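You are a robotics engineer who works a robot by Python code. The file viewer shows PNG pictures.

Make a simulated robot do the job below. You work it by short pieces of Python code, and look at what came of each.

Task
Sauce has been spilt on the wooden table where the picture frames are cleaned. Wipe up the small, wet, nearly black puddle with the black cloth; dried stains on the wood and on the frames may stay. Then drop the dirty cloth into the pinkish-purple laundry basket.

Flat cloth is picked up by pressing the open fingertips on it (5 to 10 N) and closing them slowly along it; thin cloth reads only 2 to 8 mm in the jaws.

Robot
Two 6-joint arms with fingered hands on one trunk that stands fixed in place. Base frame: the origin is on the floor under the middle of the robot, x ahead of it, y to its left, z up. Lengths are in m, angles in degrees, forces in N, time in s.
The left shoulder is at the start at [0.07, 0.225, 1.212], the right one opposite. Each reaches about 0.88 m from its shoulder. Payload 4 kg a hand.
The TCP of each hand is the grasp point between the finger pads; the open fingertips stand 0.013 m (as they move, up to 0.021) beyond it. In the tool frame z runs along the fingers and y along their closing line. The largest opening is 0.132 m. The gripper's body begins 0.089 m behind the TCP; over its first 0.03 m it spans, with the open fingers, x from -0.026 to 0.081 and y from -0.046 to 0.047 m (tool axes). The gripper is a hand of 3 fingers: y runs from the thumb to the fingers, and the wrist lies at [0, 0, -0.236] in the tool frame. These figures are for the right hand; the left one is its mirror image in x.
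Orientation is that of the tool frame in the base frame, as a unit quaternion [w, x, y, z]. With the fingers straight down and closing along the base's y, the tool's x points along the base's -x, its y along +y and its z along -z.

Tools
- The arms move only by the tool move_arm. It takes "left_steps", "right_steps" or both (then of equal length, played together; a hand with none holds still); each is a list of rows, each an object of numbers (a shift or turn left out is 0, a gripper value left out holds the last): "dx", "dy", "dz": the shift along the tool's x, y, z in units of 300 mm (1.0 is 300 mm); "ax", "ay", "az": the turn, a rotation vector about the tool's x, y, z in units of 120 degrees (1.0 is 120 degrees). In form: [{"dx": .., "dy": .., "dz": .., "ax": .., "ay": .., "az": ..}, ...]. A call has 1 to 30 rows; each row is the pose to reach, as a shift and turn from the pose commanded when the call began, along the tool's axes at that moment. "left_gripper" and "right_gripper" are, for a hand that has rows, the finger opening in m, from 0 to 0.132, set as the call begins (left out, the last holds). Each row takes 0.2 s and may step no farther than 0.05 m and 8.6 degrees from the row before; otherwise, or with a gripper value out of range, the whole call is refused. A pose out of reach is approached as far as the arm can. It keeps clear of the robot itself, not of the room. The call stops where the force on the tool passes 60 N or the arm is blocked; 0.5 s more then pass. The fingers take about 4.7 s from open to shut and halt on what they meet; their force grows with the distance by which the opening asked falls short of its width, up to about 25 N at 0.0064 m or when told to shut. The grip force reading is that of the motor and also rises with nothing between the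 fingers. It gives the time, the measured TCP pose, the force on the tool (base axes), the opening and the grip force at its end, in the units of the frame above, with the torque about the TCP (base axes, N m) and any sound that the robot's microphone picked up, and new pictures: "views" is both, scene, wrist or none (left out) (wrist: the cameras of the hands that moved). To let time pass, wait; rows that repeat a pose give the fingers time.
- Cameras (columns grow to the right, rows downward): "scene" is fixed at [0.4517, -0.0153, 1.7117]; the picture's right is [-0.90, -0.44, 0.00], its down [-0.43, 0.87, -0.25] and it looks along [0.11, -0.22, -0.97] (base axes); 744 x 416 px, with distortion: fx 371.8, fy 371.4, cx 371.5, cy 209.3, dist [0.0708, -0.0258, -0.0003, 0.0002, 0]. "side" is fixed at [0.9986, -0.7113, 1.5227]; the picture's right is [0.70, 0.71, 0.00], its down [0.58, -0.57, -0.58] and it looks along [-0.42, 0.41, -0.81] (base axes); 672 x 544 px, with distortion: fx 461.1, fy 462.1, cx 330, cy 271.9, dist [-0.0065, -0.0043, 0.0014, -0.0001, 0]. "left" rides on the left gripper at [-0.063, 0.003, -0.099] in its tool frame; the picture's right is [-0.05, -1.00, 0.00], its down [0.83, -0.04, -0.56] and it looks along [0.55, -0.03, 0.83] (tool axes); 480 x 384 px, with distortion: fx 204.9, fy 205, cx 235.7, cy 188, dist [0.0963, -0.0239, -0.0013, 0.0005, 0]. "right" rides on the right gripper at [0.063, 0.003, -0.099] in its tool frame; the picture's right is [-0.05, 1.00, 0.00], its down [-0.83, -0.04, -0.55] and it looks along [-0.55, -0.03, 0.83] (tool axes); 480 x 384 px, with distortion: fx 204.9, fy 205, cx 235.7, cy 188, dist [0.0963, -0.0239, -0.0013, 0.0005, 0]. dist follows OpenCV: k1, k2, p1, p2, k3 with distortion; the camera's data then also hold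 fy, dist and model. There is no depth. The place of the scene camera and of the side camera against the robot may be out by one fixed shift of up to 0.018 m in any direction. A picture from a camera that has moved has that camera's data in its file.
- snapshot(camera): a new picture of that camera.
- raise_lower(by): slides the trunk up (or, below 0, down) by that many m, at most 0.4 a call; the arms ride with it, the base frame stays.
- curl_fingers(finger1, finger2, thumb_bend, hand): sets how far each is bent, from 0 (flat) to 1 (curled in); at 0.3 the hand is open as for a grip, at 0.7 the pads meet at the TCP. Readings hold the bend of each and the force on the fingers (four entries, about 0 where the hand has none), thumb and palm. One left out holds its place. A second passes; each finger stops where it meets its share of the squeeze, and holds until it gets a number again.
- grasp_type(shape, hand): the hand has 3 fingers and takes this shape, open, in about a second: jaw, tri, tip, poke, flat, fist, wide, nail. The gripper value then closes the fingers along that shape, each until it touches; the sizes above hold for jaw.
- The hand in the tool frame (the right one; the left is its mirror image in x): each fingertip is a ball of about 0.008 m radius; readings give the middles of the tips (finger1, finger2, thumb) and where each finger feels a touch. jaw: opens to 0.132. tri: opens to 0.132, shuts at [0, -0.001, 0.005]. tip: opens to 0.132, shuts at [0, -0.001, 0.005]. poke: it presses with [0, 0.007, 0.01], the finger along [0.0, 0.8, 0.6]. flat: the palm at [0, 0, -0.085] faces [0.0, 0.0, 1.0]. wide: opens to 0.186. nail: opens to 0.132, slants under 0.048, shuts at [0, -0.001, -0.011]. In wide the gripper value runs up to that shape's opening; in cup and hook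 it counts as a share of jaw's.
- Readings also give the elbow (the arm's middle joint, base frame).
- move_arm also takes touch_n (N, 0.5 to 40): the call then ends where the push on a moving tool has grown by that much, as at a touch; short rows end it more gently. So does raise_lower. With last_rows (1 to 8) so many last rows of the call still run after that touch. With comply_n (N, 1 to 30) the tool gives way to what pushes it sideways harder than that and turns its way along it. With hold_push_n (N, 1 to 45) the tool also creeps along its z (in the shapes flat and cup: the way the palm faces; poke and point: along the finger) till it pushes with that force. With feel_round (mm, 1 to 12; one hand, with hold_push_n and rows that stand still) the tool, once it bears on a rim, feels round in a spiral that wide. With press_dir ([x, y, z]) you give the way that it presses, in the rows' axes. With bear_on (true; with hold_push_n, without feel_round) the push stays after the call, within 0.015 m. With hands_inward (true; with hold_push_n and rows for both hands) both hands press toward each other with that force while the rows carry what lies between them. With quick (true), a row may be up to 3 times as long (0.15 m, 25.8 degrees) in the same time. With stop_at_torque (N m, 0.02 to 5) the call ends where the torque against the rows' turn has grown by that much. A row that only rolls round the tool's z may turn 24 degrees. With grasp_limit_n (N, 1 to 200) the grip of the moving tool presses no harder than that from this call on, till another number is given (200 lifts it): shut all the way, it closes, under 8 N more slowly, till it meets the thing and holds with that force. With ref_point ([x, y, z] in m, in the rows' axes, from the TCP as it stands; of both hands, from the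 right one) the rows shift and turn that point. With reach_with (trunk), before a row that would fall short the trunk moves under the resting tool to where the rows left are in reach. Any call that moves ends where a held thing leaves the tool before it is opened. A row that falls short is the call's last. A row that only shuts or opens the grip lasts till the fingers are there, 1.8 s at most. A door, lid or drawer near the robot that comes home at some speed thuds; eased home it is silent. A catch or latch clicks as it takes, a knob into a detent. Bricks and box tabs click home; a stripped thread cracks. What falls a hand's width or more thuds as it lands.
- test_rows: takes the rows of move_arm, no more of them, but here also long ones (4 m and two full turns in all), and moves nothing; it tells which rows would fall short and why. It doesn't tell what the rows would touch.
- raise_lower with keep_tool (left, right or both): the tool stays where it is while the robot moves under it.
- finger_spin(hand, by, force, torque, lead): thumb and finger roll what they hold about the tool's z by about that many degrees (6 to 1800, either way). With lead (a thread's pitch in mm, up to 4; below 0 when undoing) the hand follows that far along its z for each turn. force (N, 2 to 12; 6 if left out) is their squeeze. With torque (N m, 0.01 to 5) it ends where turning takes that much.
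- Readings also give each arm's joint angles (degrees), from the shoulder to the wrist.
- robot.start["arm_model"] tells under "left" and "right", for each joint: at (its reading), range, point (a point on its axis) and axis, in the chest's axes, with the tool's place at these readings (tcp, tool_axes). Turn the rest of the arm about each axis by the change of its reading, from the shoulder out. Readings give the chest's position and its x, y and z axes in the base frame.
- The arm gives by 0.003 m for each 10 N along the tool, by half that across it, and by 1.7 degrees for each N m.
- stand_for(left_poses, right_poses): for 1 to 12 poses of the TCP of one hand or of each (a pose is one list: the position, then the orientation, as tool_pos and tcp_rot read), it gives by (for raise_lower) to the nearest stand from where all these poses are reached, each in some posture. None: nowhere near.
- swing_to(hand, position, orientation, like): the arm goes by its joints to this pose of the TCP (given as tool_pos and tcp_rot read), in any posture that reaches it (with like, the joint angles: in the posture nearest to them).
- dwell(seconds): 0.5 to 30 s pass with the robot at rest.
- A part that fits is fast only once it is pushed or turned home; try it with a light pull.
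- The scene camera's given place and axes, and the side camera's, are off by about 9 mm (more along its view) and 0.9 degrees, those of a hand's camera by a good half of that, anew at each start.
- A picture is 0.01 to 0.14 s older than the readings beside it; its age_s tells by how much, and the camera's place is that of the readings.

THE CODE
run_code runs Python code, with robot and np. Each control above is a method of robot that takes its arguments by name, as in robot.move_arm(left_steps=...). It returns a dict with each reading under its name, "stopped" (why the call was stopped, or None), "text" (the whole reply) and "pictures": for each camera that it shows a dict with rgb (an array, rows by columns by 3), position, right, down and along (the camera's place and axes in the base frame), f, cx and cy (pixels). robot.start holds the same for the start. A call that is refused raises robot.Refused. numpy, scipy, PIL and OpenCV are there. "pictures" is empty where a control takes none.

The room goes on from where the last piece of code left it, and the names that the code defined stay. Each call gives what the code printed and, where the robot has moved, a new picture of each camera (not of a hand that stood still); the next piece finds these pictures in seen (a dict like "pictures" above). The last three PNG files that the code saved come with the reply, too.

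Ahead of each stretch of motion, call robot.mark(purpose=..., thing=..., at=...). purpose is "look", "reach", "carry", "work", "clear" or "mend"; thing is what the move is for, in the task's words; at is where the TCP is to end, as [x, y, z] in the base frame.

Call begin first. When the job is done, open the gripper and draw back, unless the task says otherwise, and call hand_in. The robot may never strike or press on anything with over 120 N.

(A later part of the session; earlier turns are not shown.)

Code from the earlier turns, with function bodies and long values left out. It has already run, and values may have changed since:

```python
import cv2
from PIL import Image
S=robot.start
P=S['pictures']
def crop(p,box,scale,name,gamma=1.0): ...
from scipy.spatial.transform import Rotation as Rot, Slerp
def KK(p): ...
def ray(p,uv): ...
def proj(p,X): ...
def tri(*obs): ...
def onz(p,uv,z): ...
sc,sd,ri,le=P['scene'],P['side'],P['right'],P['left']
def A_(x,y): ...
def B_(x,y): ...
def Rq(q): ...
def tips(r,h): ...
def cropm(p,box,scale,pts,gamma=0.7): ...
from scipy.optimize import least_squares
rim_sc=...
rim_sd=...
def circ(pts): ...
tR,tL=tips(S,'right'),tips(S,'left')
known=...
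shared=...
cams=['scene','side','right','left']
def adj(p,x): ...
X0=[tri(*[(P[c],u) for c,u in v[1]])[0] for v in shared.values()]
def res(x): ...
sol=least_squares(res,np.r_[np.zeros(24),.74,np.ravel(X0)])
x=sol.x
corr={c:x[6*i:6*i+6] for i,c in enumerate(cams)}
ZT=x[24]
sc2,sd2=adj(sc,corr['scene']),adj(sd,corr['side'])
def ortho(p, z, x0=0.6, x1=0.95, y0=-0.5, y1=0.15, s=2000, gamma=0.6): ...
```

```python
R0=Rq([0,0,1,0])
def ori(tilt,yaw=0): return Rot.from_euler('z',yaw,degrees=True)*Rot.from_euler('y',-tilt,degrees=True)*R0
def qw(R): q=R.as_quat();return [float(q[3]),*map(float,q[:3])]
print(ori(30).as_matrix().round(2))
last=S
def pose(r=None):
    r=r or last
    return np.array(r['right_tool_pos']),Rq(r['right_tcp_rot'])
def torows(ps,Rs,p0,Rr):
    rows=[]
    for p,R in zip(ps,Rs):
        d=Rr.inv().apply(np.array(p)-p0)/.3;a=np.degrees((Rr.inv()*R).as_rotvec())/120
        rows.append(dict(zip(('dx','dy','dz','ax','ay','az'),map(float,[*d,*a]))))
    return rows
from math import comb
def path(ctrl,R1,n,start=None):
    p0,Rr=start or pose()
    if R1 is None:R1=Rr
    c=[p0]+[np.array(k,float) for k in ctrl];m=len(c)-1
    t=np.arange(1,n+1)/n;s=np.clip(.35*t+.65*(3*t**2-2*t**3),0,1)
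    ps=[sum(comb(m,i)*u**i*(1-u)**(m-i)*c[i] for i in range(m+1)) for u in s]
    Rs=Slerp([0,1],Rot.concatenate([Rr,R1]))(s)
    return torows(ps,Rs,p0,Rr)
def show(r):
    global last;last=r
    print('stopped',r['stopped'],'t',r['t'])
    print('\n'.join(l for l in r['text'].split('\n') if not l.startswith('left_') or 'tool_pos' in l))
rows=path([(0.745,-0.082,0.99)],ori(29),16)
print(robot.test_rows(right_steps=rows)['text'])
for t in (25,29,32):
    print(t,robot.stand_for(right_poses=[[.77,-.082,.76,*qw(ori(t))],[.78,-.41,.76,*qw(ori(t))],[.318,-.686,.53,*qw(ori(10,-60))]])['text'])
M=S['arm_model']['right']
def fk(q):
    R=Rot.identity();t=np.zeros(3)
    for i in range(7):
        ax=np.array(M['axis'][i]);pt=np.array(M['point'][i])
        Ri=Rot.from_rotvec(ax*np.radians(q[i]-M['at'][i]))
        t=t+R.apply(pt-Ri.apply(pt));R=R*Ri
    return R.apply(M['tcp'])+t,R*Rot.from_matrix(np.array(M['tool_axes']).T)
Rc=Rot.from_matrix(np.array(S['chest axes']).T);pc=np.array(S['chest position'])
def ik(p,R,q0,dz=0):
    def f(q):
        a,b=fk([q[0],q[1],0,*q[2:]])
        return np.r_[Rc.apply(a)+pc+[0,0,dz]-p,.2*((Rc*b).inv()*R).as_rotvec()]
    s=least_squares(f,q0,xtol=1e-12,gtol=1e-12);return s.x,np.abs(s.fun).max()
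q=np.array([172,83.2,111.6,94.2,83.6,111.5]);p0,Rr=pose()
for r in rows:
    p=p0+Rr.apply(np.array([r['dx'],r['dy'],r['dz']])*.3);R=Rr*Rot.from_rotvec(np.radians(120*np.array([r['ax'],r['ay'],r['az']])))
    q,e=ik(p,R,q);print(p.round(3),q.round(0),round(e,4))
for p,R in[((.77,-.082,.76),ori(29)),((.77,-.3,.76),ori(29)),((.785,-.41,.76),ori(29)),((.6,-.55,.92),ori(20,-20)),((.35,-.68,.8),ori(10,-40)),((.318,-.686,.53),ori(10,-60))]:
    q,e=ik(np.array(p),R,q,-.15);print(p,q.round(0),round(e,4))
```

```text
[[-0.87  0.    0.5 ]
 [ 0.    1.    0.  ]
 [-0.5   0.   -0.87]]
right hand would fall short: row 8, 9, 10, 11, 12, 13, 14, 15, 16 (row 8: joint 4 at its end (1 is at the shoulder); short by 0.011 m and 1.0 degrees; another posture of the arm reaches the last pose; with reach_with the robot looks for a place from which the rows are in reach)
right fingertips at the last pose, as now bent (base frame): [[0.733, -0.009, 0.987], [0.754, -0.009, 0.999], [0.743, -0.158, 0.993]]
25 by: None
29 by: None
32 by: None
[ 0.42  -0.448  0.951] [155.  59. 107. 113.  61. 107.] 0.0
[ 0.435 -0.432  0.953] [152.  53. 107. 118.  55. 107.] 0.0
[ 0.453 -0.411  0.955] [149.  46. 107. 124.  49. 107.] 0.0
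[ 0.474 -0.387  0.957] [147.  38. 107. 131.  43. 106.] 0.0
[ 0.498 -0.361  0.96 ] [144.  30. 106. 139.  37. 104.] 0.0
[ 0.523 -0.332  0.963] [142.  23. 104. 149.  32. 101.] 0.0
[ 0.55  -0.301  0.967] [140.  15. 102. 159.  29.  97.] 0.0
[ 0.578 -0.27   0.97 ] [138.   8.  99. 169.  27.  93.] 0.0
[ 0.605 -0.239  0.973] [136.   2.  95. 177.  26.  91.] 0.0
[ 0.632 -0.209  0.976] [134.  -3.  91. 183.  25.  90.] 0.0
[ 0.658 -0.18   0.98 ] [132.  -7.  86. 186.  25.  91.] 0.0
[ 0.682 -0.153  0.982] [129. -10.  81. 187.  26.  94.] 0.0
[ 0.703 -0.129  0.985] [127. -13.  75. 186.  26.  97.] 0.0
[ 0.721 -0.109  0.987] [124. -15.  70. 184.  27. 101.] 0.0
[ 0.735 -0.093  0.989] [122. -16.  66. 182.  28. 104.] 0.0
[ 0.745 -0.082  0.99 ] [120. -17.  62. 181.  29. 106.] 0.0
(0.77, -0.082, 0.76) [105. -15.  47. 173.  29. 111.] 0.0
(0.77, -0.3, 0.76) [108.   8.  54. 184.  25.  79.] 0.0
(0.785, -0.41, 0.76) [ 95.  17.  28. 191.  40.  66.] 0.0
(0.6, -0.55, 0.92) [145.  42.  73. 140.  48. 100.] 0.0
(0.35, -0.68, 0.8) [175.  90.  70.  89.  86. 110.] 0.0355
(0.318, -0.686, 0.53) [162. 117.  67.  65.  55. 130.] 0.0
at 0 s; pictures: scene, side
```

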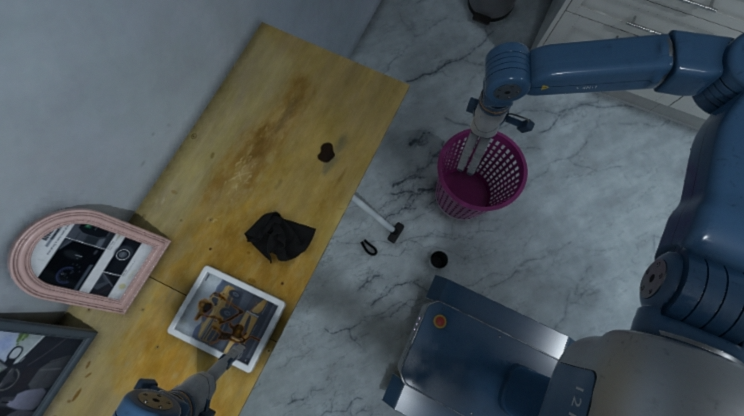

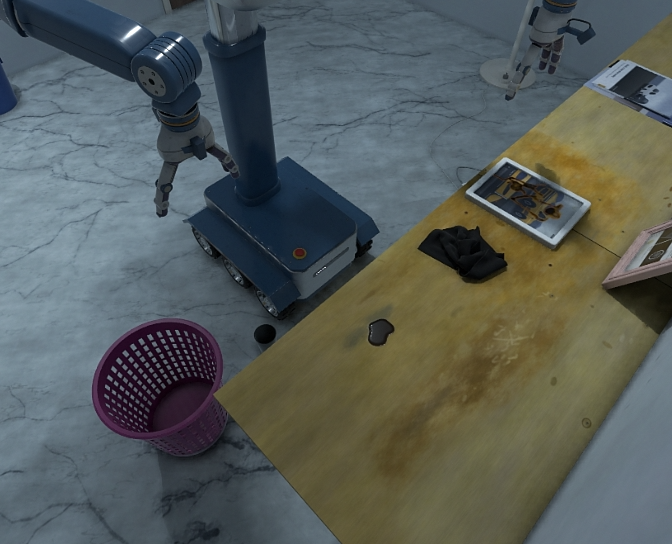

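```python
for dz in(-.15,-.2):
  for tilt in(27,32):
    for yaw in(-30,-20,-10,10,20,30,40):
        out=[]
        for p in[(.77,-.082,.76),(.77,-.28,.76),(.78,-.41,.76)]:
            q,e=ik(np.array(p),ori(tilt,yaw),np.array([105,0,47,165,29,100.]),dz);out.append((q.round(0).astype(int).tolist(),float(round(e,3))))
        print(dz,tilt,yaw,out)
for ps in([.77,-.082,.76,*qw(ori(29))],[.78,-.41,.76,*qw(ori(29))],[.318,-.686,.53,*qw(ori(10,-60))],[.318,-.686,.53,*qw(ori(0,0))]):
    print(robot.stand_for(right_poses=[ps])['text'])
```

```text
-0.15 27 -30 [([87, -18, 11, 156, 59, 147], 0.001), ([104, 0, 45, 158, 37, 135], 0.0), ([94, 12, 25, 167, 44, 115], 0.0)]
-0.15 27 -20 [([97, -17, 31, 160, 46, 139], 0.0), ([106, 2, 49, 163, 32, 120], 0.0), ([97, 14, 30, 173, 40, 100], 0.0)]
-0.15 27 -10 [([101, -16, 39, 166, 38, 125], 0.0), ([107, 4, 51, 172, 29, 102], 0.0), ([97, 16, 30, 181, 40, 83], 0.0)]
-0.15 27 10 [([104, -13, 45, 183, 32, 91], 0.0), ([106, 8, 49, 191, 31, 64], 0.0), ([87, 18, 11, 197, 53, 54], 0.001)]
-0.15 27 20 [([103, -11, 44, 192, 33, 72], 0.0), ([104, 9, 45, 198, 36, 48], 0.0), ([87, 20, 11, 202, 55, 42], 0.006)]
-0.15 27 30 [([102, -9, 41, 199, 37, 56], 0.0), ([101, 11, 39, 203, 43, 35], 0.0), ([87, 21, 11, 205, 57, 30], 0.011)]
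-0.15 27 40 [([99, -7, 34, 203, 43, 44], 0.0), ([95, 11, 26, 205, 54, 26], 0.0), ([87, 21, 11, 208, 59, 19], 0.019)]
-0.15 32 -30 [([95, -20, 28, 150, 49, 156], 0.0), ([106, -1, 52, 147, 30, 146], 0.0), ([100, 12, 39, 158, 32, 123], 0.0)]
-0.15 32 -20 [([102, -19, 41, 153, 37, 147], 0.0), ([108, 1, 57, 153, 23, 131], 0.0), ([102, 14, 43, 168, 28, 105], 0.0)]
-0.15 32 -10 [([105, -17, 48, 159, 29, 134], 0.0), ([109, 4, 59, 166, 19, 108], 0.0), ([102, 16, 43, 181, 27, 82], 0.0)]
-0.15 32 10 [([107, -13, 53, 185, 21, 89], 0.0), ([109, 8, 57, 199, 22, 55], 0.0), ([98, 20, 33, 202, 38, 46], 0.0)]
-0.15 32 20 [([107, -11, 53, 200, 23, 65], 0.0), ([107, 10, 53, 208, 28, 38], 0.0), ([86, 21, 11, 207, 53, 37], 0.0)]
-0.15 32 30 [([105, -8, 50, 209, 28, 46], 0.0), ([104, 12, 46, 211, 37, 26], 0.0), ([86, 22, 11, 211, 56, 26], 0.007)]
-0.15 32 40 [([102, -6, 44, 213, 35, 33], 0.0), ([99, 13, 36, 212, 47, 18], 0.0), ([86, 23, 11, 214, 59, 15], 0.016)]
-0.2 27 -30 [([97, -18, 21, 159, 59, 147], 0.0), ([110, 0, 48, 159, 40, 133], 0.0), ([102, 12, 31, 166, 45, 115], 0.0)]
-0.2 27 -20 [([105, -18, 36, 164, 48, 137], 0.0), ([112, 2, 52, 165, 35, 119], 0.0), ([104, 14, 35, 171, 42, 100], 0.0)]
-0.2 27 -10 [([108, -16, 43, 170, 41, 123], 0.0), ([113, 4, 54, 172, 32, 102], 0.0), ([104, 16, 35, 179, 42, 84], 0.0)]
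-0.2 27 10 [([110, -13, 48, 185, 35, 90], 0.0), ([112, 8, 52, 189, 34, 66], 0.0), ([98, 19, 22, 193, 52, 55], 0.0)]
-0.2 27 20 [([110, -11, 47, 193, 36, 72], 0.0), ([110, 9, 49, 196, 39, 50], 0.0), ([92, 20, 11, 199, 60, 44], 0.003)]
-0.2 27 30 [([108, -9, 44, 199, 40, 57], 0.0), ([107, 11, 42, 200, 46, 38], 0.0), ([91, 21, 11, 203, 62, 32], 0.009)]
-0.2 27 40 [([105, -7, 38, 203, 46, 44], 0.0), ([102, 12, 32, 203, 55, 28], 0.0), ([91, 22, 11, 205, 64, 21], 0.016)]
-0.2 32 -30 [([103, -20, 34, 154, 50, 154], 0.0), ([113, -1, 55, 150, 32, 143], 0.0), ([107, 12, 44, 157, 34, 123], 0.0)]
-0.2 32 -20 [([108, -19, 45, 158, 39, 144], 0.0), ([114, 1, 60, 156, 26, 127], 0.0), ([109, 15, 46, 166, 30, 105], 0.0)]
-0.2 32 -10 [([111, -18, 51, 164, 31, 130], 0.0), ([115, 4, 62, 167, 22, 107], 0.0), ([109, 17, 47, 177, 30, 85], 0.0)]
-0.2 32 10 [([114, -13, 56, 188, 25, 88], 0.0), ([115, 9, 60, 195, 25, 59], 0.0), ([105, 20, 38, 197, 39, 48], 0.0)]
-0.2 32 20 [([113, -11, 56, 200, 26, 66], 0.0), ([113, 11, 56, 203, 31, 42], 0.0), ([99, 21, 26, 203, 50, 37], 0.0)]
-0.2 32 30 [([111, -9, 53, 208, 31, 48], 0.0), ([110, 12, 50, 207, 39, 29], 0.0), ([91, 22, 11, 208, 61, 28], 0.004)]
-0.2 32 40 [([109, -6, 47, 212, 38, 35], 0.0), ([106, 13, 40, 209, 49, 20], 0.0), ([91, 23, 11, 211, 63, 18], 0.013)]
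by: -0.2
by: None
by: -0.2
by: -0.2
at 0 s; pictures: scene, side
```

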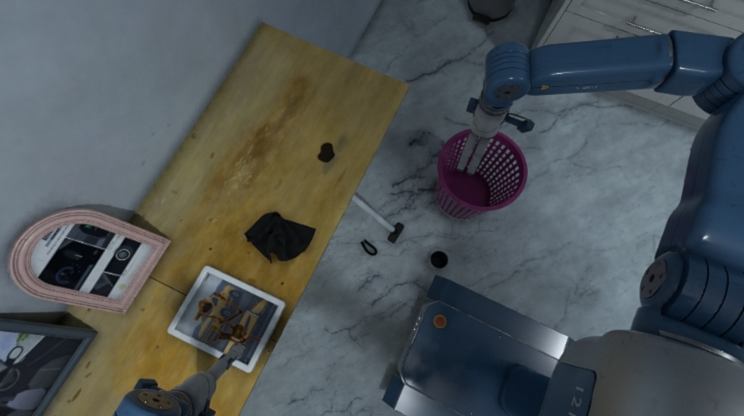

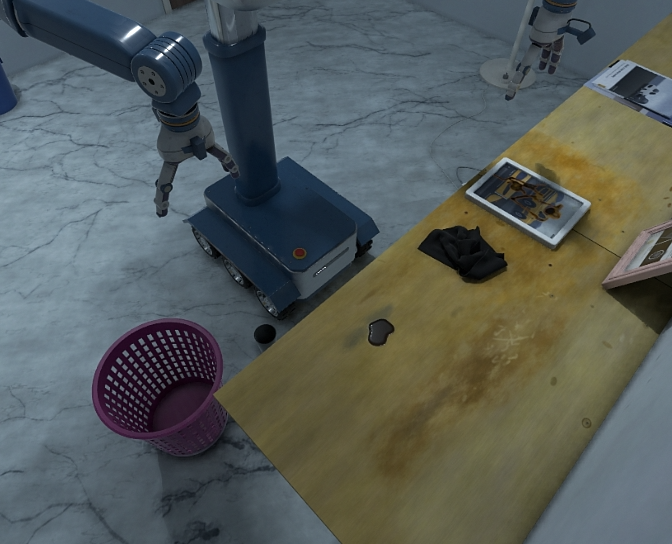

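```python
def orf(t,y=0): return ori(t,y)*Rot.from_euler('z',180,degrees=True)
pA=np.array([.765,-.082,1.0])
qA,e=ik(pA,orf(30),np.array([120,-17,62,0,-29,106.]));print(qA.round(1),e)
q0=np.array([172,83.2,111.6,94.2,83.6,111.5])
for u in np.linspace(0,1,11):
    q=q0+(qA-q0)*u;a,b=fk([q[0],q[1],0,*q[2:]]);print((Rc.apply(a)+pc).round(3),(Rc*b).apply([0,0,1]).round(2))
q=qA
for p,R in[((.77,-.082,.76),orf(30)),((.77,-.29,.76),orf(31,-8)),((.785,-.41,.76),orf(31,-8)),((.62,-.58,.90),orf(25,-25)),((.48,-.68,.80),orf(12,-45)),((.36,-.70,.66),orf(3,-55)),((.318,-.686,.53),orf(0,-60))]:
    q,e=ik(np.array(p),R,q,-.16);print(p,q.round(0),round(e,4))
```

```text
[117.5 -15.8  55.2  -1.2 -32.4 106.8] 1.3739009929736312e-15
[ 0.391 -0.46   0.957] [-0.06 -0.01 -1.  ]
[ 0.445 -0.543  0.98 ] [ 0.1  -0.27 -0.96]
[ 0.506 -0.606  1.029] [ 0.27 -0.49 -0.83]
[ 0.575 -0.633  1.093] [ 0.46 -0.61 -0.64]
[ 0.651 -0.615  1.153] [ 0.64 -0.61 -0.47]
[ 0.723 -0.555  1.192] [ 0.79 -0.48 -0.37]
[ 0.782 -0.464  1.2  ] [ 0.88 -0.29 -0.36]
[ 0.817 -0.357  1.175] [ 0.89 -0.1  -0.45]
[ 0.824 -0.252  1.125] [ 0.8   0.03 -0.6 ]
[ 0.804 -0.158  1.062] [ 0.66  0.07 -0.75]
[ 0.765 -0.082  1.   ] [ 0.5   0.   -0.87]
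(0.77, -0.082, 0.76) [107. -15.  50.  -7. -28. 111.] 0.0
(0.77, -0.29, 0.76) [110.   5.  58.  -9. -21. 100.] 0.0
(0.785, -0.41, 0.76) [101.  16.  38.   3. -32.  79.] 0.0
(0.62, -0.58, 0.9) [141.  43.  70. -41. -42. 104.] 0.0
(0.48, -0.68, 0.8) [143.  64.  68. -58. -54. 116.] 0.0
(0.36, -0.7, 0.66) [135.  79.  67. -62. -51. 118.] 0.0
(0.318, -0.686, 0.53) [ 87.  60.  55.   5. -34.  86.] 0.0
at 0 s; pictures: none, as the robot has not moved
```

```python
robot.mark(purpose='reach',thing='black cloth',at=[.765,-.082,.84])
r=robot.swing_to(hand='right',position=pA.tolist(),orientation=qw(orf(30)),like=[117.5,-15.8,0,55.2,-1.2,-32.4,106.8]);show(r)
if r['stopped'] is None and np.linalg.norm(np.array(r['right_tool_pos'])-pA)<.015:
    r=robot.raise_lower(by=-.16,keep_tool='left');show(r)
```

```text
stopped None t 3.7
t: 3.7
left_tool_pos: [0.6585, 0.2248, 0.9755]
right_tool_pos: [0.765, -0.0832, 1.0007]
right_tcp_rot: [0.002, 0.966, -0.001, 0.257]
right_contact_force: [0.0, 0.6, 0.1]
right_torque: [-0.02, -0.03, -0.01]
right_grip_width: 0.132
right_grip_force: 0.0
right_shape: jaw
right_bend: [0.3, 0.3, 0.3]
right_finger forces: [0.0, 0.0, 0.1, 0.0, 0.1, 0.0]
right_fingertips: [[0.0109, 0.0741, 0.0044], [-0.0127, 0.0735, 0.0052], [-0.0004, -0.0756, 0.0034]]
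right_joint angles: [123.9, -17.3, 0.0, 64.6, 1.3, -28.3, 106.2]
right_elbow: [0.344, -0.1301, 1.3571]
trunk travel left (down, up): [-0.745, 0.095]
chest position: [0.0229, -0.0005, 1.2117]
chest axes: [[0.9998, -0.0002, -0.0193], [0.0002, 1.0, 0.0], [0.0193, 0.0, 0.9998]]
stopped None t 6.7
t: 6.7
left_tool_pos: [0.6591, 0.2242, 0.9762]
right_tool_pos: [0.7649, -0.0821, 0.8409]
right_tcp_rot: [0.002, 0.966, -0.001, 0.257]
right_contact_force: [-0.3, -0.6, 0.1]
right_torque: [0.04, 0.02, 0.04]
right_grip_width: 0.132
right_grip_force: 0.0
right_shape: jaw
right_bend: [0.3, 0.3, 0.3]
right_finger forces: [0.0, 0.0, 0.1, 0.0, 0.1, 0.1]
right_fingertips: [[0.0109, 0.0741, 0.0044], [-0.0127, 0.0735, 0.0052], [-0.0004, -0.0756, 0.0034]]
right_joint angles: [123.3, -17.0, 0.0, 63.6, 1.0, -28.8, 106.1]
right_elbow: [0.3417, -0.1321, 1.1969]
trunk travel left (down, up): [-0.585, 0.255]
chest position: [0.0211, -0.0002, 1.0522]
chest axes: [[0.9998, -0.0002, -0.0193], [0.0002, 1.0, 0.0], [0.0193, 0.0, 0.9998]]
at 7 s; pictures: scene, right, side
```

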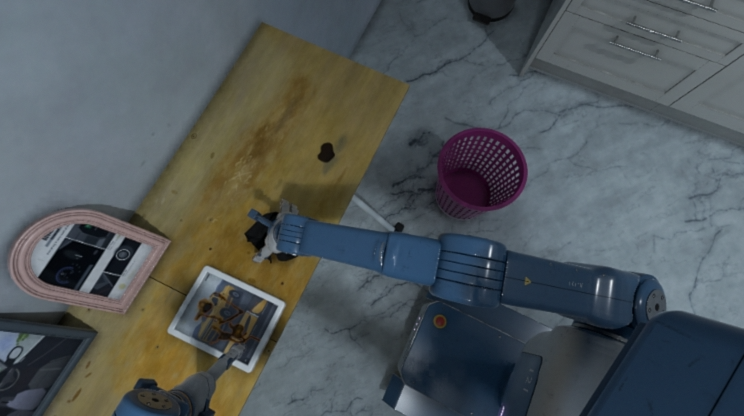

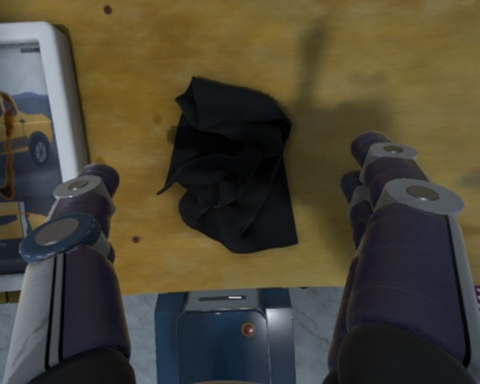

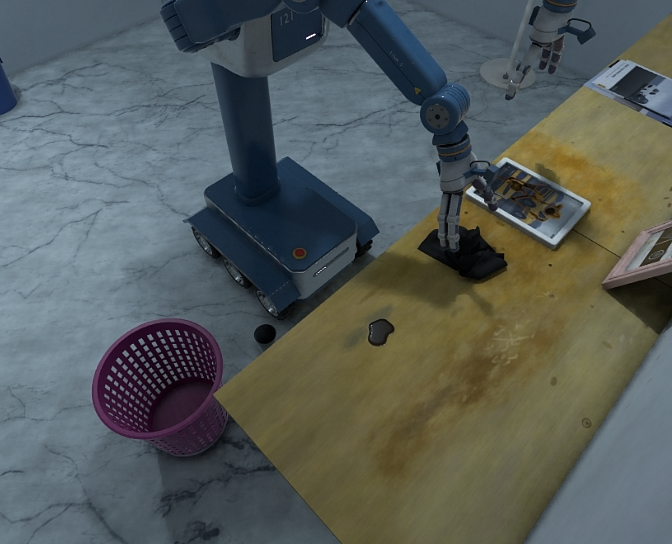

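```python
h=seen['right']
crop(h,(140,60,320,270),5,'a.png',.45)
Image.fromarray(ortho(h,ZT+.005,.66,.88,-.2,.05,4000,.45)).save('b.png')
print(onz(h,(135.5,239.5),ZT),onz(h,(297.5,242.5),ZT),onz(h,(107.5,9.5),ZT))
print(tri((h,(135.5,239.5)),(sd2,B_(756,75))),tri((h,(297.5,242.5)),(sd2,B_(468,291))))
```

```text
[0.7096 0.0247 0.7515] [ 0.6991 -0.1399  0.7515] [0.9246 0.0284 0.7515]
(array([0.7038, 0.0277, 0.745 ]), [0.0037, 0.0037]) (array([ 0.6957, -0.1403,  0.7517]), [0.0033, 0.0033])
at 7 s; pictures: a.png, b.png
```

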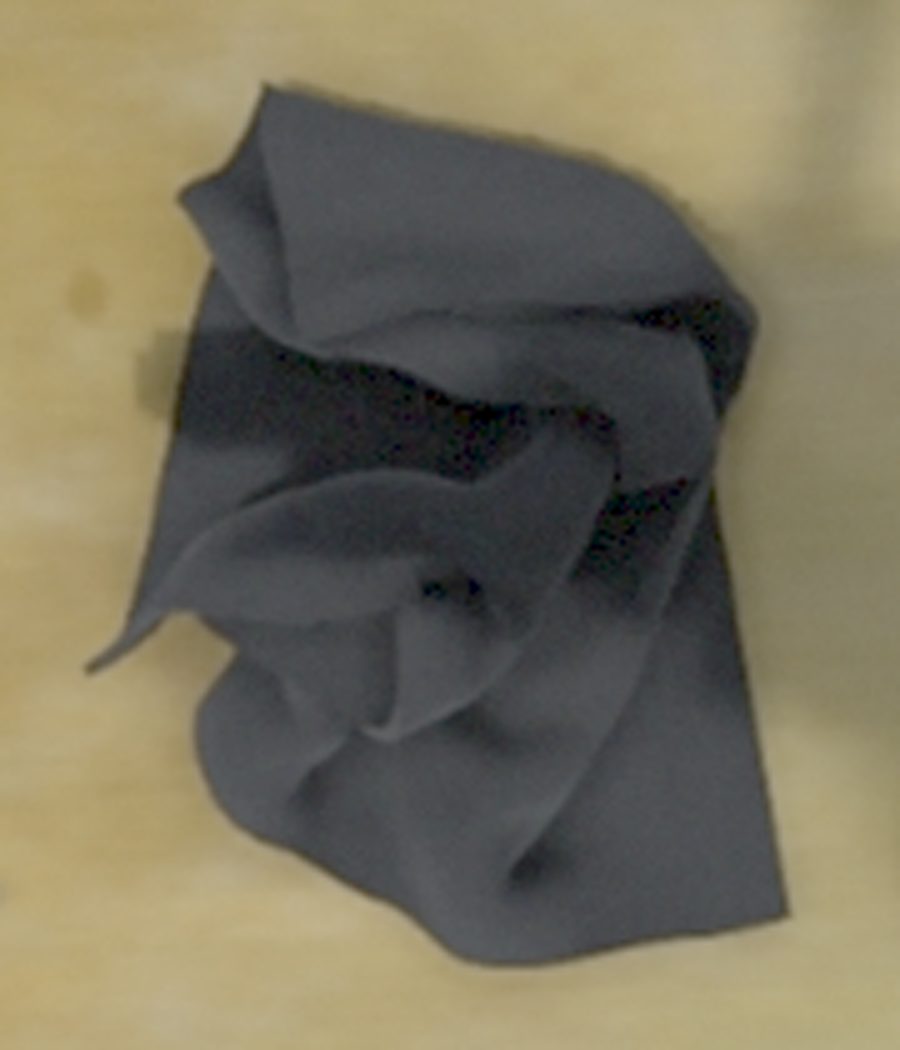

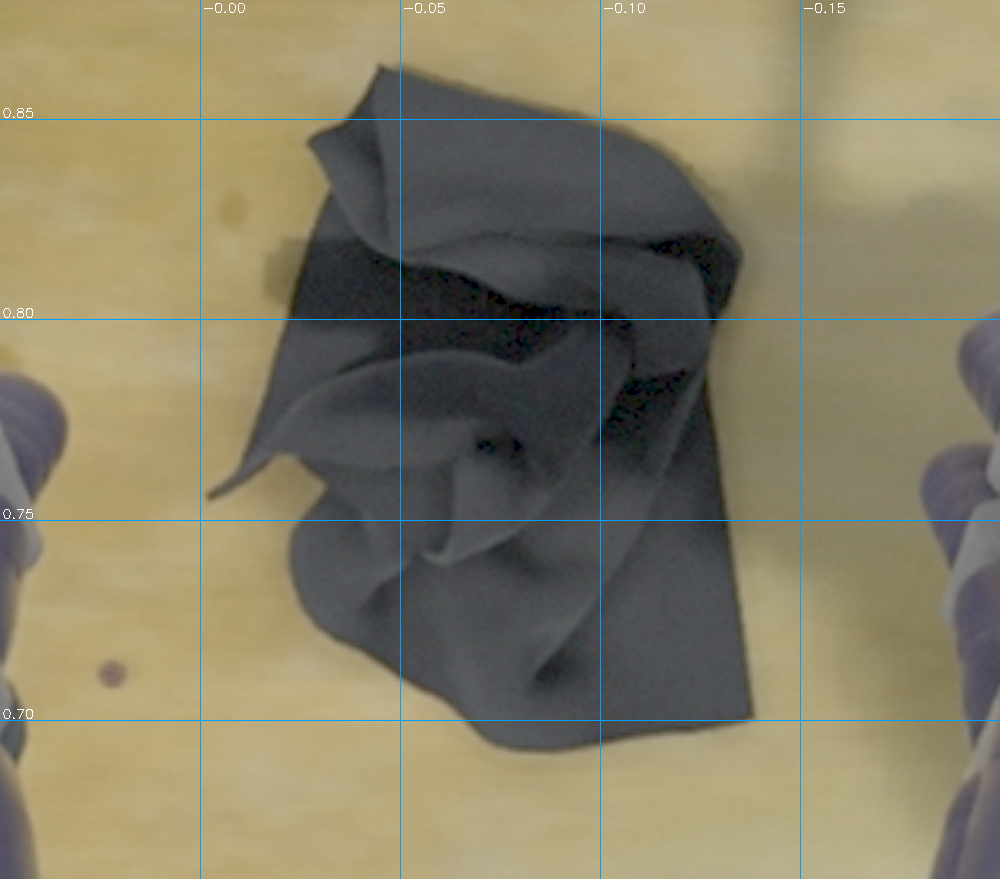

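```python
robot.mark(purpose='reach',thing='black cloth',at=[.763,-.076,.775])
r=robot.move_arm(right_steps=path([(.763,-.076,.812)],orf(29),9),right_gripper=.06);show(r)
p0,Rr=pose()
ps=[np.array([.763,-.076,z]) for z in np.arange(.807,.759,-.003)]
r=robot.move_arm(right_steps=torows(ps,[orf(29)]*len(ps),p0,Rr),touch_n=4);show(r)
print(tips(r,'right'))
```

```text
stopped None t 8.8
t: 8.8
left_tool_pos: [0.6585, 0.2248, 0.9759]
right_tool_pos: [0.7631, -0.0765, 0.8112]
right_tcp_rot: [-0.001, 0.967, 0.0, 0.254]
right_contact_force: [-0.1, 0.0, 0.6]
right_torque: [-0.01, 0.0, 0.02]
right_grip_width: 0.0598
right_grip_force: 0.1
right_shape: jaw
right_bend: [0.52, 0.52, 0.52]
right_finger forces: [0.0, 0.0, 0.0, 0.0, 0.1, 0.1]
right_fingertips: [[0.0112, 0.0376, 0.0052], [-0.0122, 0.038, 0.0053], [-0.0007, -0.0389, 0.0036]]
right_joint angles: [120.0, -17.5, 0.0, 62.8, -0.2, -26.7, 107.7]
right_elbow: [0.3516, -0.1282, 1.1805]
right joints allow a turn about the tool's z of: [60.0, -280.0]
trunk travel left (down, up): [-0.585, 0.255]
chest position: [0.0212, -0.0002, 1.0522]
chest axes: [[0.9998, -0.0002, -0.0194], [0.0002, 1.0, 0.0], [0.0194, 0.0, 0.9998]]
stopped stopped in row 15 (right hand): the force on the tool changed by as much as was asked; the commanded pose now lies on the row's line, as far along as the tool got t 12.3
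t: 12.3
left_tool_pos: [0.658, 0.2249, 0.9761]
right_tool_pos: [0.7632, -0.0758, 0.7736]
right_tcp_rot: [0.0, 0.969, 0.002, 0.247]
right_contact_force: [0.1, 0.0, 2.7]
right_torque: [0.0, -0.02, -0.01]
right_grip_width: 0.0603
right_grip_force: 0.0
right_shape: jaw
right_bend: [0.52, 0.52, 0.52]
right_finger forces: [0.0, 0.1, 0.0, 0.0, 0.0, 0.1]
right_fingertips: [[0.0112, 0.0376, 0.0052], [-0.0122, 0.038, 0.0053], [-0.0007, -0.0389, 0.0036]]
right_joint angles: [114.9, -17.2, 0.0, 60.2, -3.2, -25.2, 109.8]
right_elbow: [0.3636, -0.1306, 1.1557]
right joints allow a turn about the tool's z of: [60.0, -280.0]
trunk travel left (down, up): [-0.586, 0.254]
chest position: [0.0196, -0.0007, 1.0518]
chest axes: [[0.9998, -0.0001, -0.0187], [0.0001, 1.0, -0.0001], [0.0187, 0.0001, 0.9998]]
stopped in row 15 (right hand): the force on the tool changed by as much as was asked; the commanded pose now lies on the row's line, as far along as the tool got
[[ 0.77566825 -0.11335115  0.77443308]
 [ 0.75517315 -0.11384175  0.76314414]
 [ 0.76415795 -0.03689947  0.77006575]]
at 12 s; pictures: scene, right, side
```

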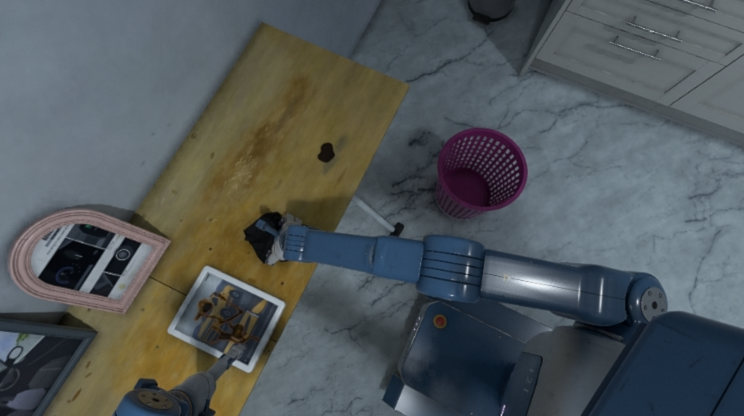

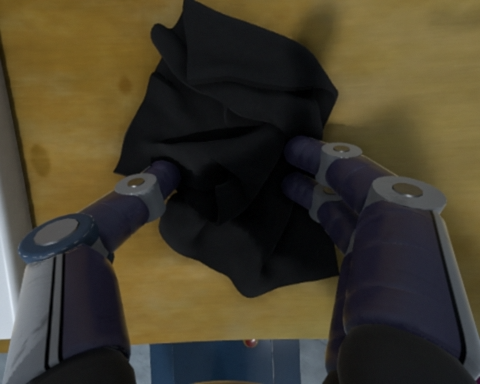

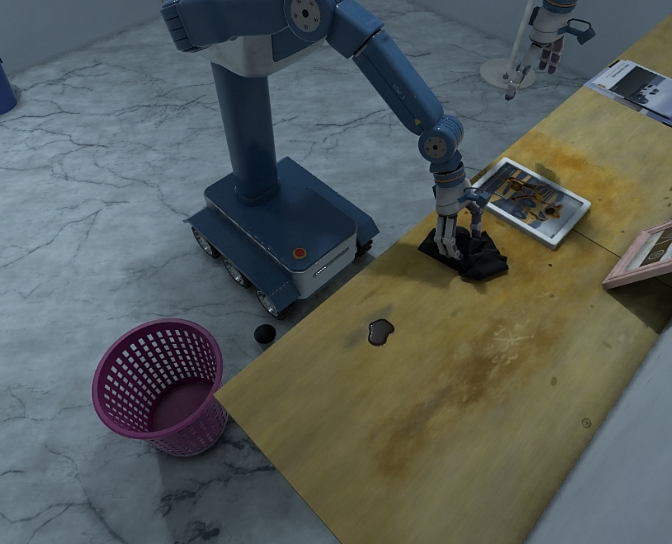

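```python
def down(): return pose()[1].inv().apply([0,0,-1]).tolist()
robot.mark(purpose='reach',thing='black cloth',at=[.763,-.076,.773])
r=robot.move_arm(right_steps=[{'dz':0}]*5,right_gripper=0.0,hold_push_n=5,press_dir=down());show(r)
```

```text
stopped None t 15.9
t: 15.9
left_tool_pos: [0.6584, 0.224, 0.9754]
right_tool_pos: [0.7631, -0.0766, 0.77]
right_tcp_rot: [0.0, 0.968, 0.001, 0.249]
right_contact_force: [0.2, 1.0, 4.7]
right_mean force: [0.31, -0.05, 3.88]
right_torque: [-0.07, -0.02, 0.02]
right_grip_width: 0.0048
right_grip_force: 25.3
right_shape: jaw
right_bend: [0.69, 0.66, 0.7]
right_finger forces: [0.0, 0.0, 0.0, 0.0, 0.0, 0.0]
right_fingertips: [[0.0125, 0.0093, 0.0055], [-0.0116, 0.0167, 0.003], [0.0002, -0.0056, 0.003]]
right_joint angles: [114.7, -17.1, 0.0, 60.4, -3.4, -24.6, 109.9]
right_elbow: [0.3663, -0.1296, 1.1523]
right joints allow a turn about the tool's z of: [60.0, -280.0]
trunk travel left (down, up): [-0.586, 0.254]
chest position: [0.0195, -0.0007, 1.0518]
chest axes: [[0.9998, -0.0001, -0.0186], [0.0001, 1.0, -0.0001], [0.0186, 0.0001, 0.9998]]
at 16 s; pictures: scene, right, side
```

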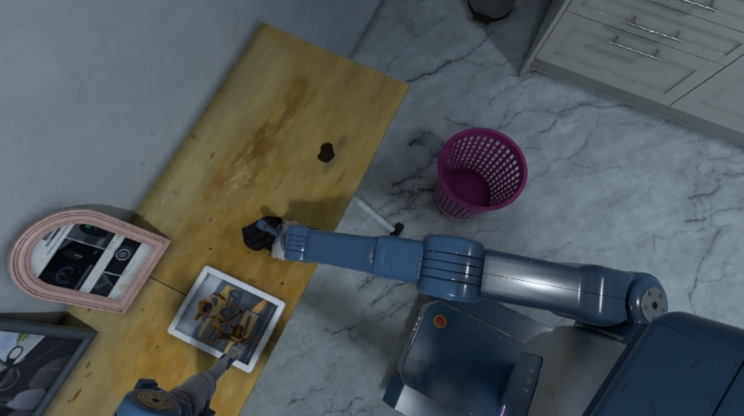

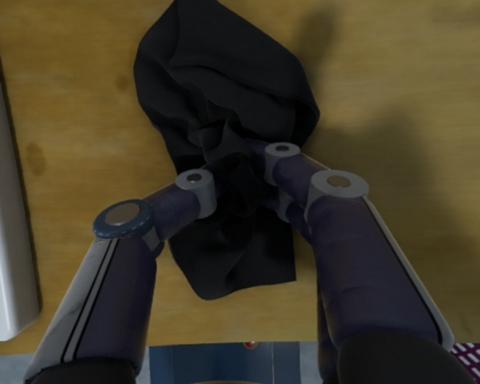

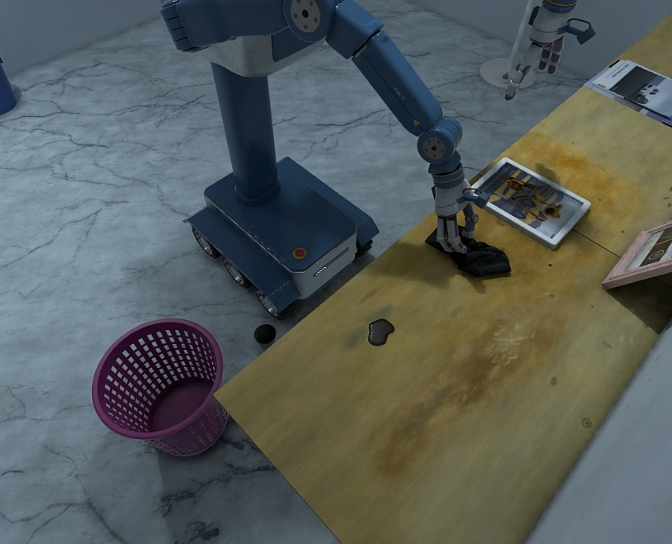

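```python
RW=orf(30,-6)
rows=path([(.763,-.085,.84),(.77,-.26,.84),(.77,-.275,.792)],RW,12)
print(robot.test_rows(right_steps=rows)['text'])
robot.mark(purpose='carry',thing='black cloth',at=[.77,-.275,.792])
r=robot.move_arm(right_steps=rows,views='both');show(r)
h=r['pictures']['right']
crop(h,(100,0,400,330),3,'a.png',.5)
crop(robot.snapshot(camera='side')['pictures']['side'],(340,220,480,360),7,'b.png',.55)
```

```text
every row is in reach
right fingertips at the last pose, as now bent (base frame): [[0.782, -0.284, 0.79], [0.76, -0.289, 0.78], [0.772, -0.268, 0.786]]
stopped None t 18.8
t: 18.8
left_tool_pos: [0.6589, 0.2239, 0.9751]
right_tool_pos: [0.7703, -0.2752, 0.789]
right_tcp_rot: [0.013, 0.965, -0.052, 0.257]
right_contact_force: [0.0, 0.3, -0.5]
right_torque: [-0.02, -0.01, -0.02]
right_grip_width: 0.0046
right_grip_force: 24.7
right_shape: jaw
right_bend: [0.69, 0.66, 0.7]
right_finger forces: [0.1, 0.1, 0.1, 0.0, 0.1, 0.1]
right_fingertips: [[0.0121, 0.0105, 0.0058], [-0.0116, 0.0167, 0.003], [0.0002, -0.0056, 0.003]]
right_joint angles: [118.8, 4.4, 0.0, 67.1, -7.9, -20.7, 98.2]
right_elbow: [0.3634, -0.2492, 1.1832]
right joints allow a turn about the tool's z of: [70.0, -270.0]
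trunk travel left (down, up): [-0.586, 0.254]
chest position: [0.0201, -0.0008, 1.0518]
chest axes: [[0.9998, -0.0001, -0.0192], [0.0001, 1.0, 0.0], [0.0192, 0.0, 0.9998]]
at 19 s; pictures: scene, right, side, a.png, b.png
```

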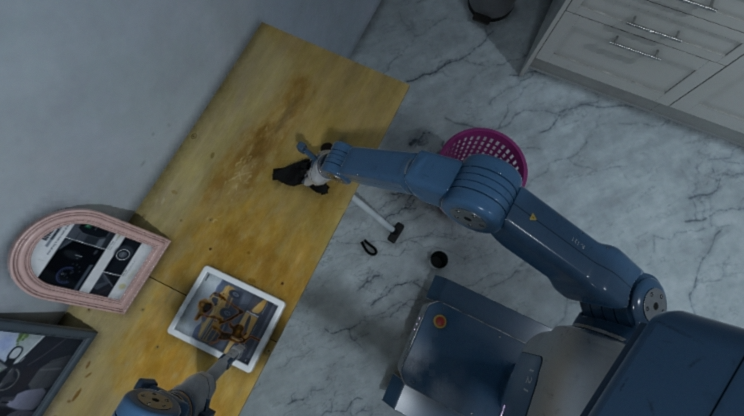

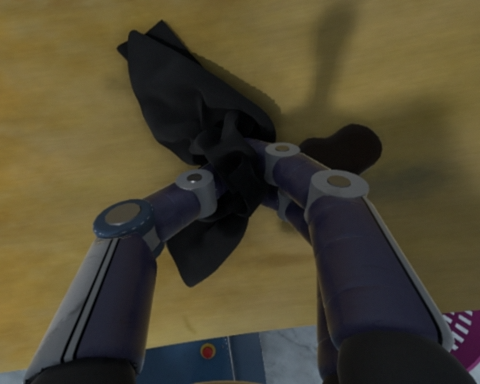

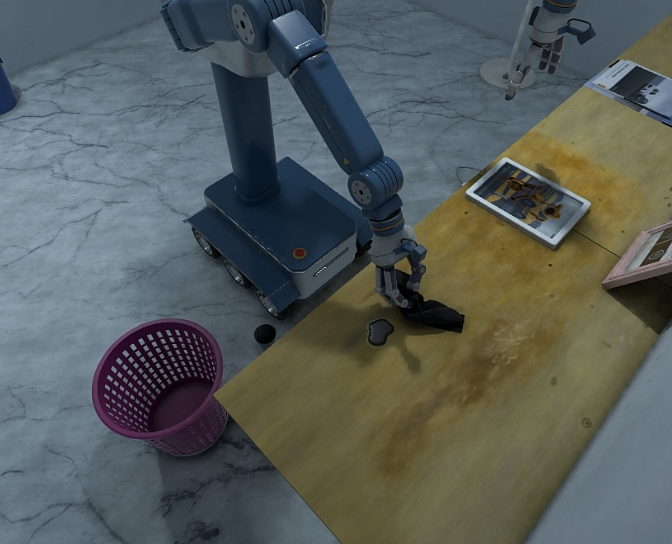

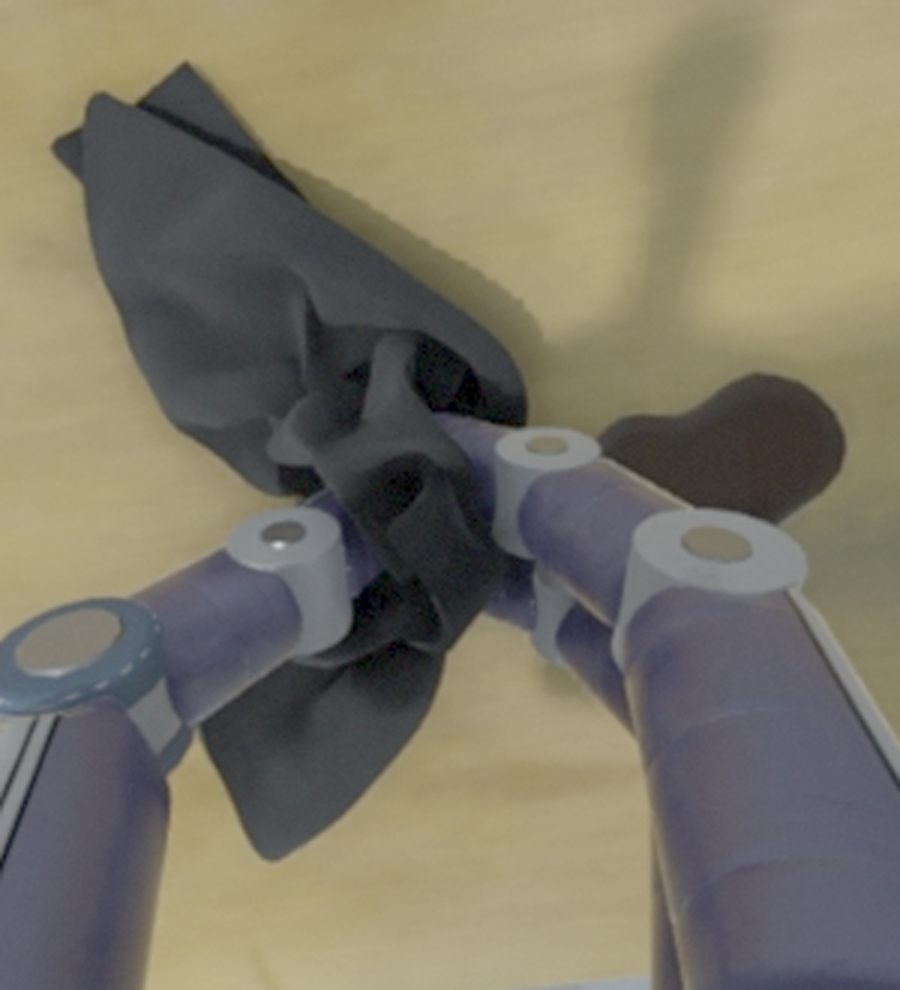

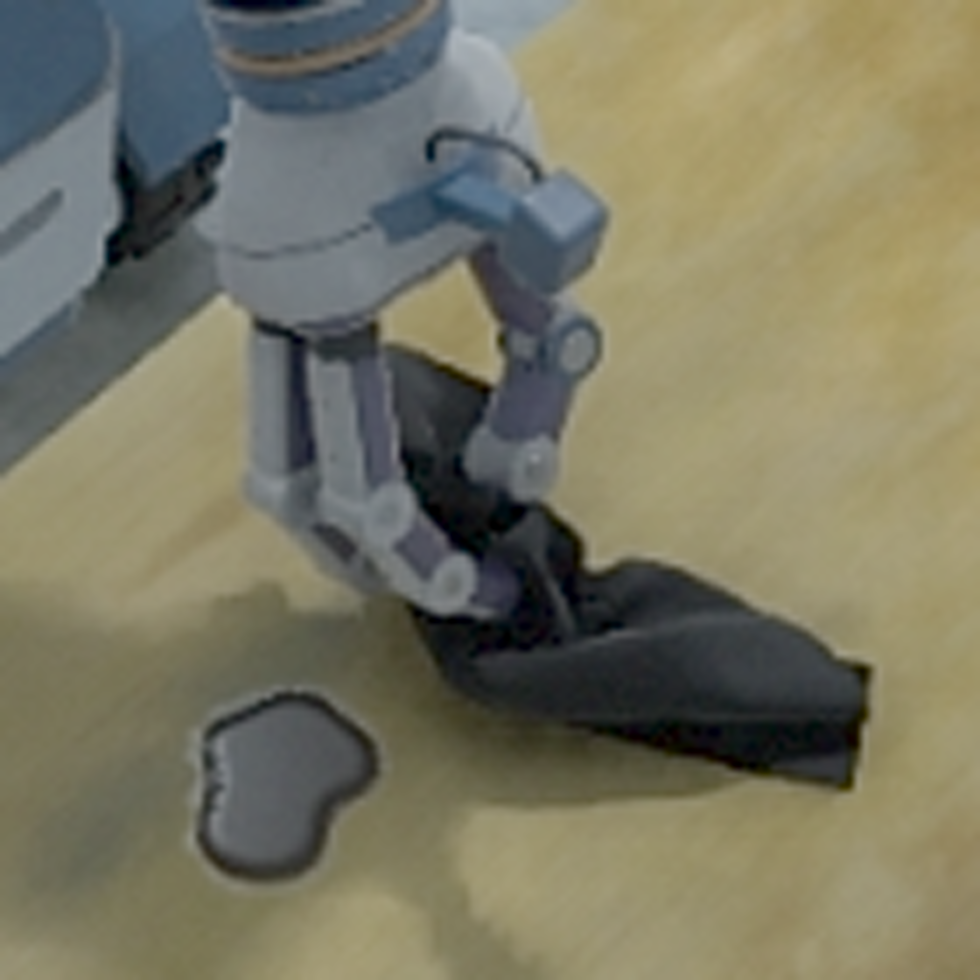

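```python
robot.mark(purpose='work',thing='puddle of sauce',at=[.768,-.405,.772])
p0,Rr=pose()
ps=[p0+(np.array([.762,-.292,.763])-p0)*u for u in np.linspace(0,1,9)[1:]]
r=robot.move_arm(right_steps=torows(ps,[RW]*len(ps),p0,Rr),touch_n=3);show(r)
p0,Rr=pose()
ps=[p0+(np.array([.768,-.405,p0[2]])-p0)*u for u in np.linspace(0,1,15)[1:]]
Rs=Slerp([0,1],Rot.concatenate([Rr,orf(30,-12)]))(np.linspace(0,1,15)[1:])
rows=torows(ps,Rs,p0,Rr)
t=robot.test_rows(right_steps=rows)['text'];print(t)
if t.startswith('every'):
    r=robot.move_arm(right_steps=rows,hold_push_n=5,press_dir=down(),views='both');show(r)
    crop(r['pictures']['right'],(0,0,400,330),3,'a.png',.5)
    crop(robot.snapshot(camera='side')['pictures']['side'],(310,250,450,390),7,'b.png',.55)
```

```text
stopped stopped in row 8 (right hand): the force on the tool changed by as much as was asked; the commanded pose now lies on the row's line, as far along as the tool got t 20.9
t: 20.9
left_tool_pos: [0.6586, 0.224, 0.9751]
right_tool_pos: [0.7635, -0.2845, 0.7718]
right_tcp_rot: [0.012, 0.965, -0.051, 0.257]
right_contact_force: [0.6, -0.3, 2.3]
right_torque: [0.01, 0.0, -0.02]
right_grip_width: 0.0046
right_grip_force: 25.3
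right_shape: jaw
right_bend: [0.69, 0.66, 0.71]
right_finger forces: [0.1, 0.0, 0.0, 0.1, 0.0, 0.0]
right_fingertips: [[0.0121, 0.0105, 0.0058], [-0.0116, 0.0167, 0.003], [0.0002, -0.0056, 0.003]]
right_joint angles: [117.5, 5.9, 0.0, 68.1, -7.8, -18.5, 96.7]
right_elbow: [0.3702, -0.2585, 1.1727]
right joints allow a turn about the tool's z of: [70.0, -270.0]
trunk travel left (down, up): [-0.585, 0.255]
chest position: [0.0198, -0.0006, 1.0518]
chest axes: [[0.9998, 0.0, -0.0188], [0.0, 1.0, -0.0001], [0.0188, 0.0001, 0.9998]]
stopped in row 8 (right hand): the force on the tool changed by as much as was asked; the commanded pose now lies on the row's line, as far along as the tool got
every row is in reach
right fingertips at the last pose, as now bent (base frame): [[0.781, -0.418, 0.773], [0.758, -0.419, 0.764], [0.772, -0.4, 0.77]]
stopped None t 24.3
t: 24.3
left_tool_pos: [0.6583, 0.2242, 0.9753]
right_tool_pos: [0.769, -0.4061, 0.7721]
right_tcp_rot: [0.026, 0.96, -0.098, 0.26]
right_contact_force: [-0.4, 1.4, 4.6]
right_torque: [0.0, -0.03, 0.03]
right_grip_width: 0.0045
right_grip_force: 24.2
right_shape: jaw
right_bend: [0.69, 0.66, 0.71]
right_finger forces: [0.1, 0.0, 0.0, 0.1, 0.0, 0.0]
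right_fingertips: [[0.012, 0.0092, 0.0054], [-0.0116, 0.0167, 0.003], [0.0002, -0.0056, 0.003]]
right_joint angles: [113.3, 17.7, 0.0, 58.0, -8.2, -23.3, 90.2]
right_elbow: [0.3639, -0.3219, 1.1438]
right joints allow a turn about the tool's z of: [80.0, -260.0]
trunk travel left (down, up): [-0.585, 0.255]
chest position: [0.0195, -0.0004, 1.0518]
chest axes: [[0.9998, 0.0, -0.0185], [0.0, 1.0, -0.0004], [0.0185, 0.0004, 0.9998]]
at 25 s; pictures: scene, right, side, a.png, b.png
```

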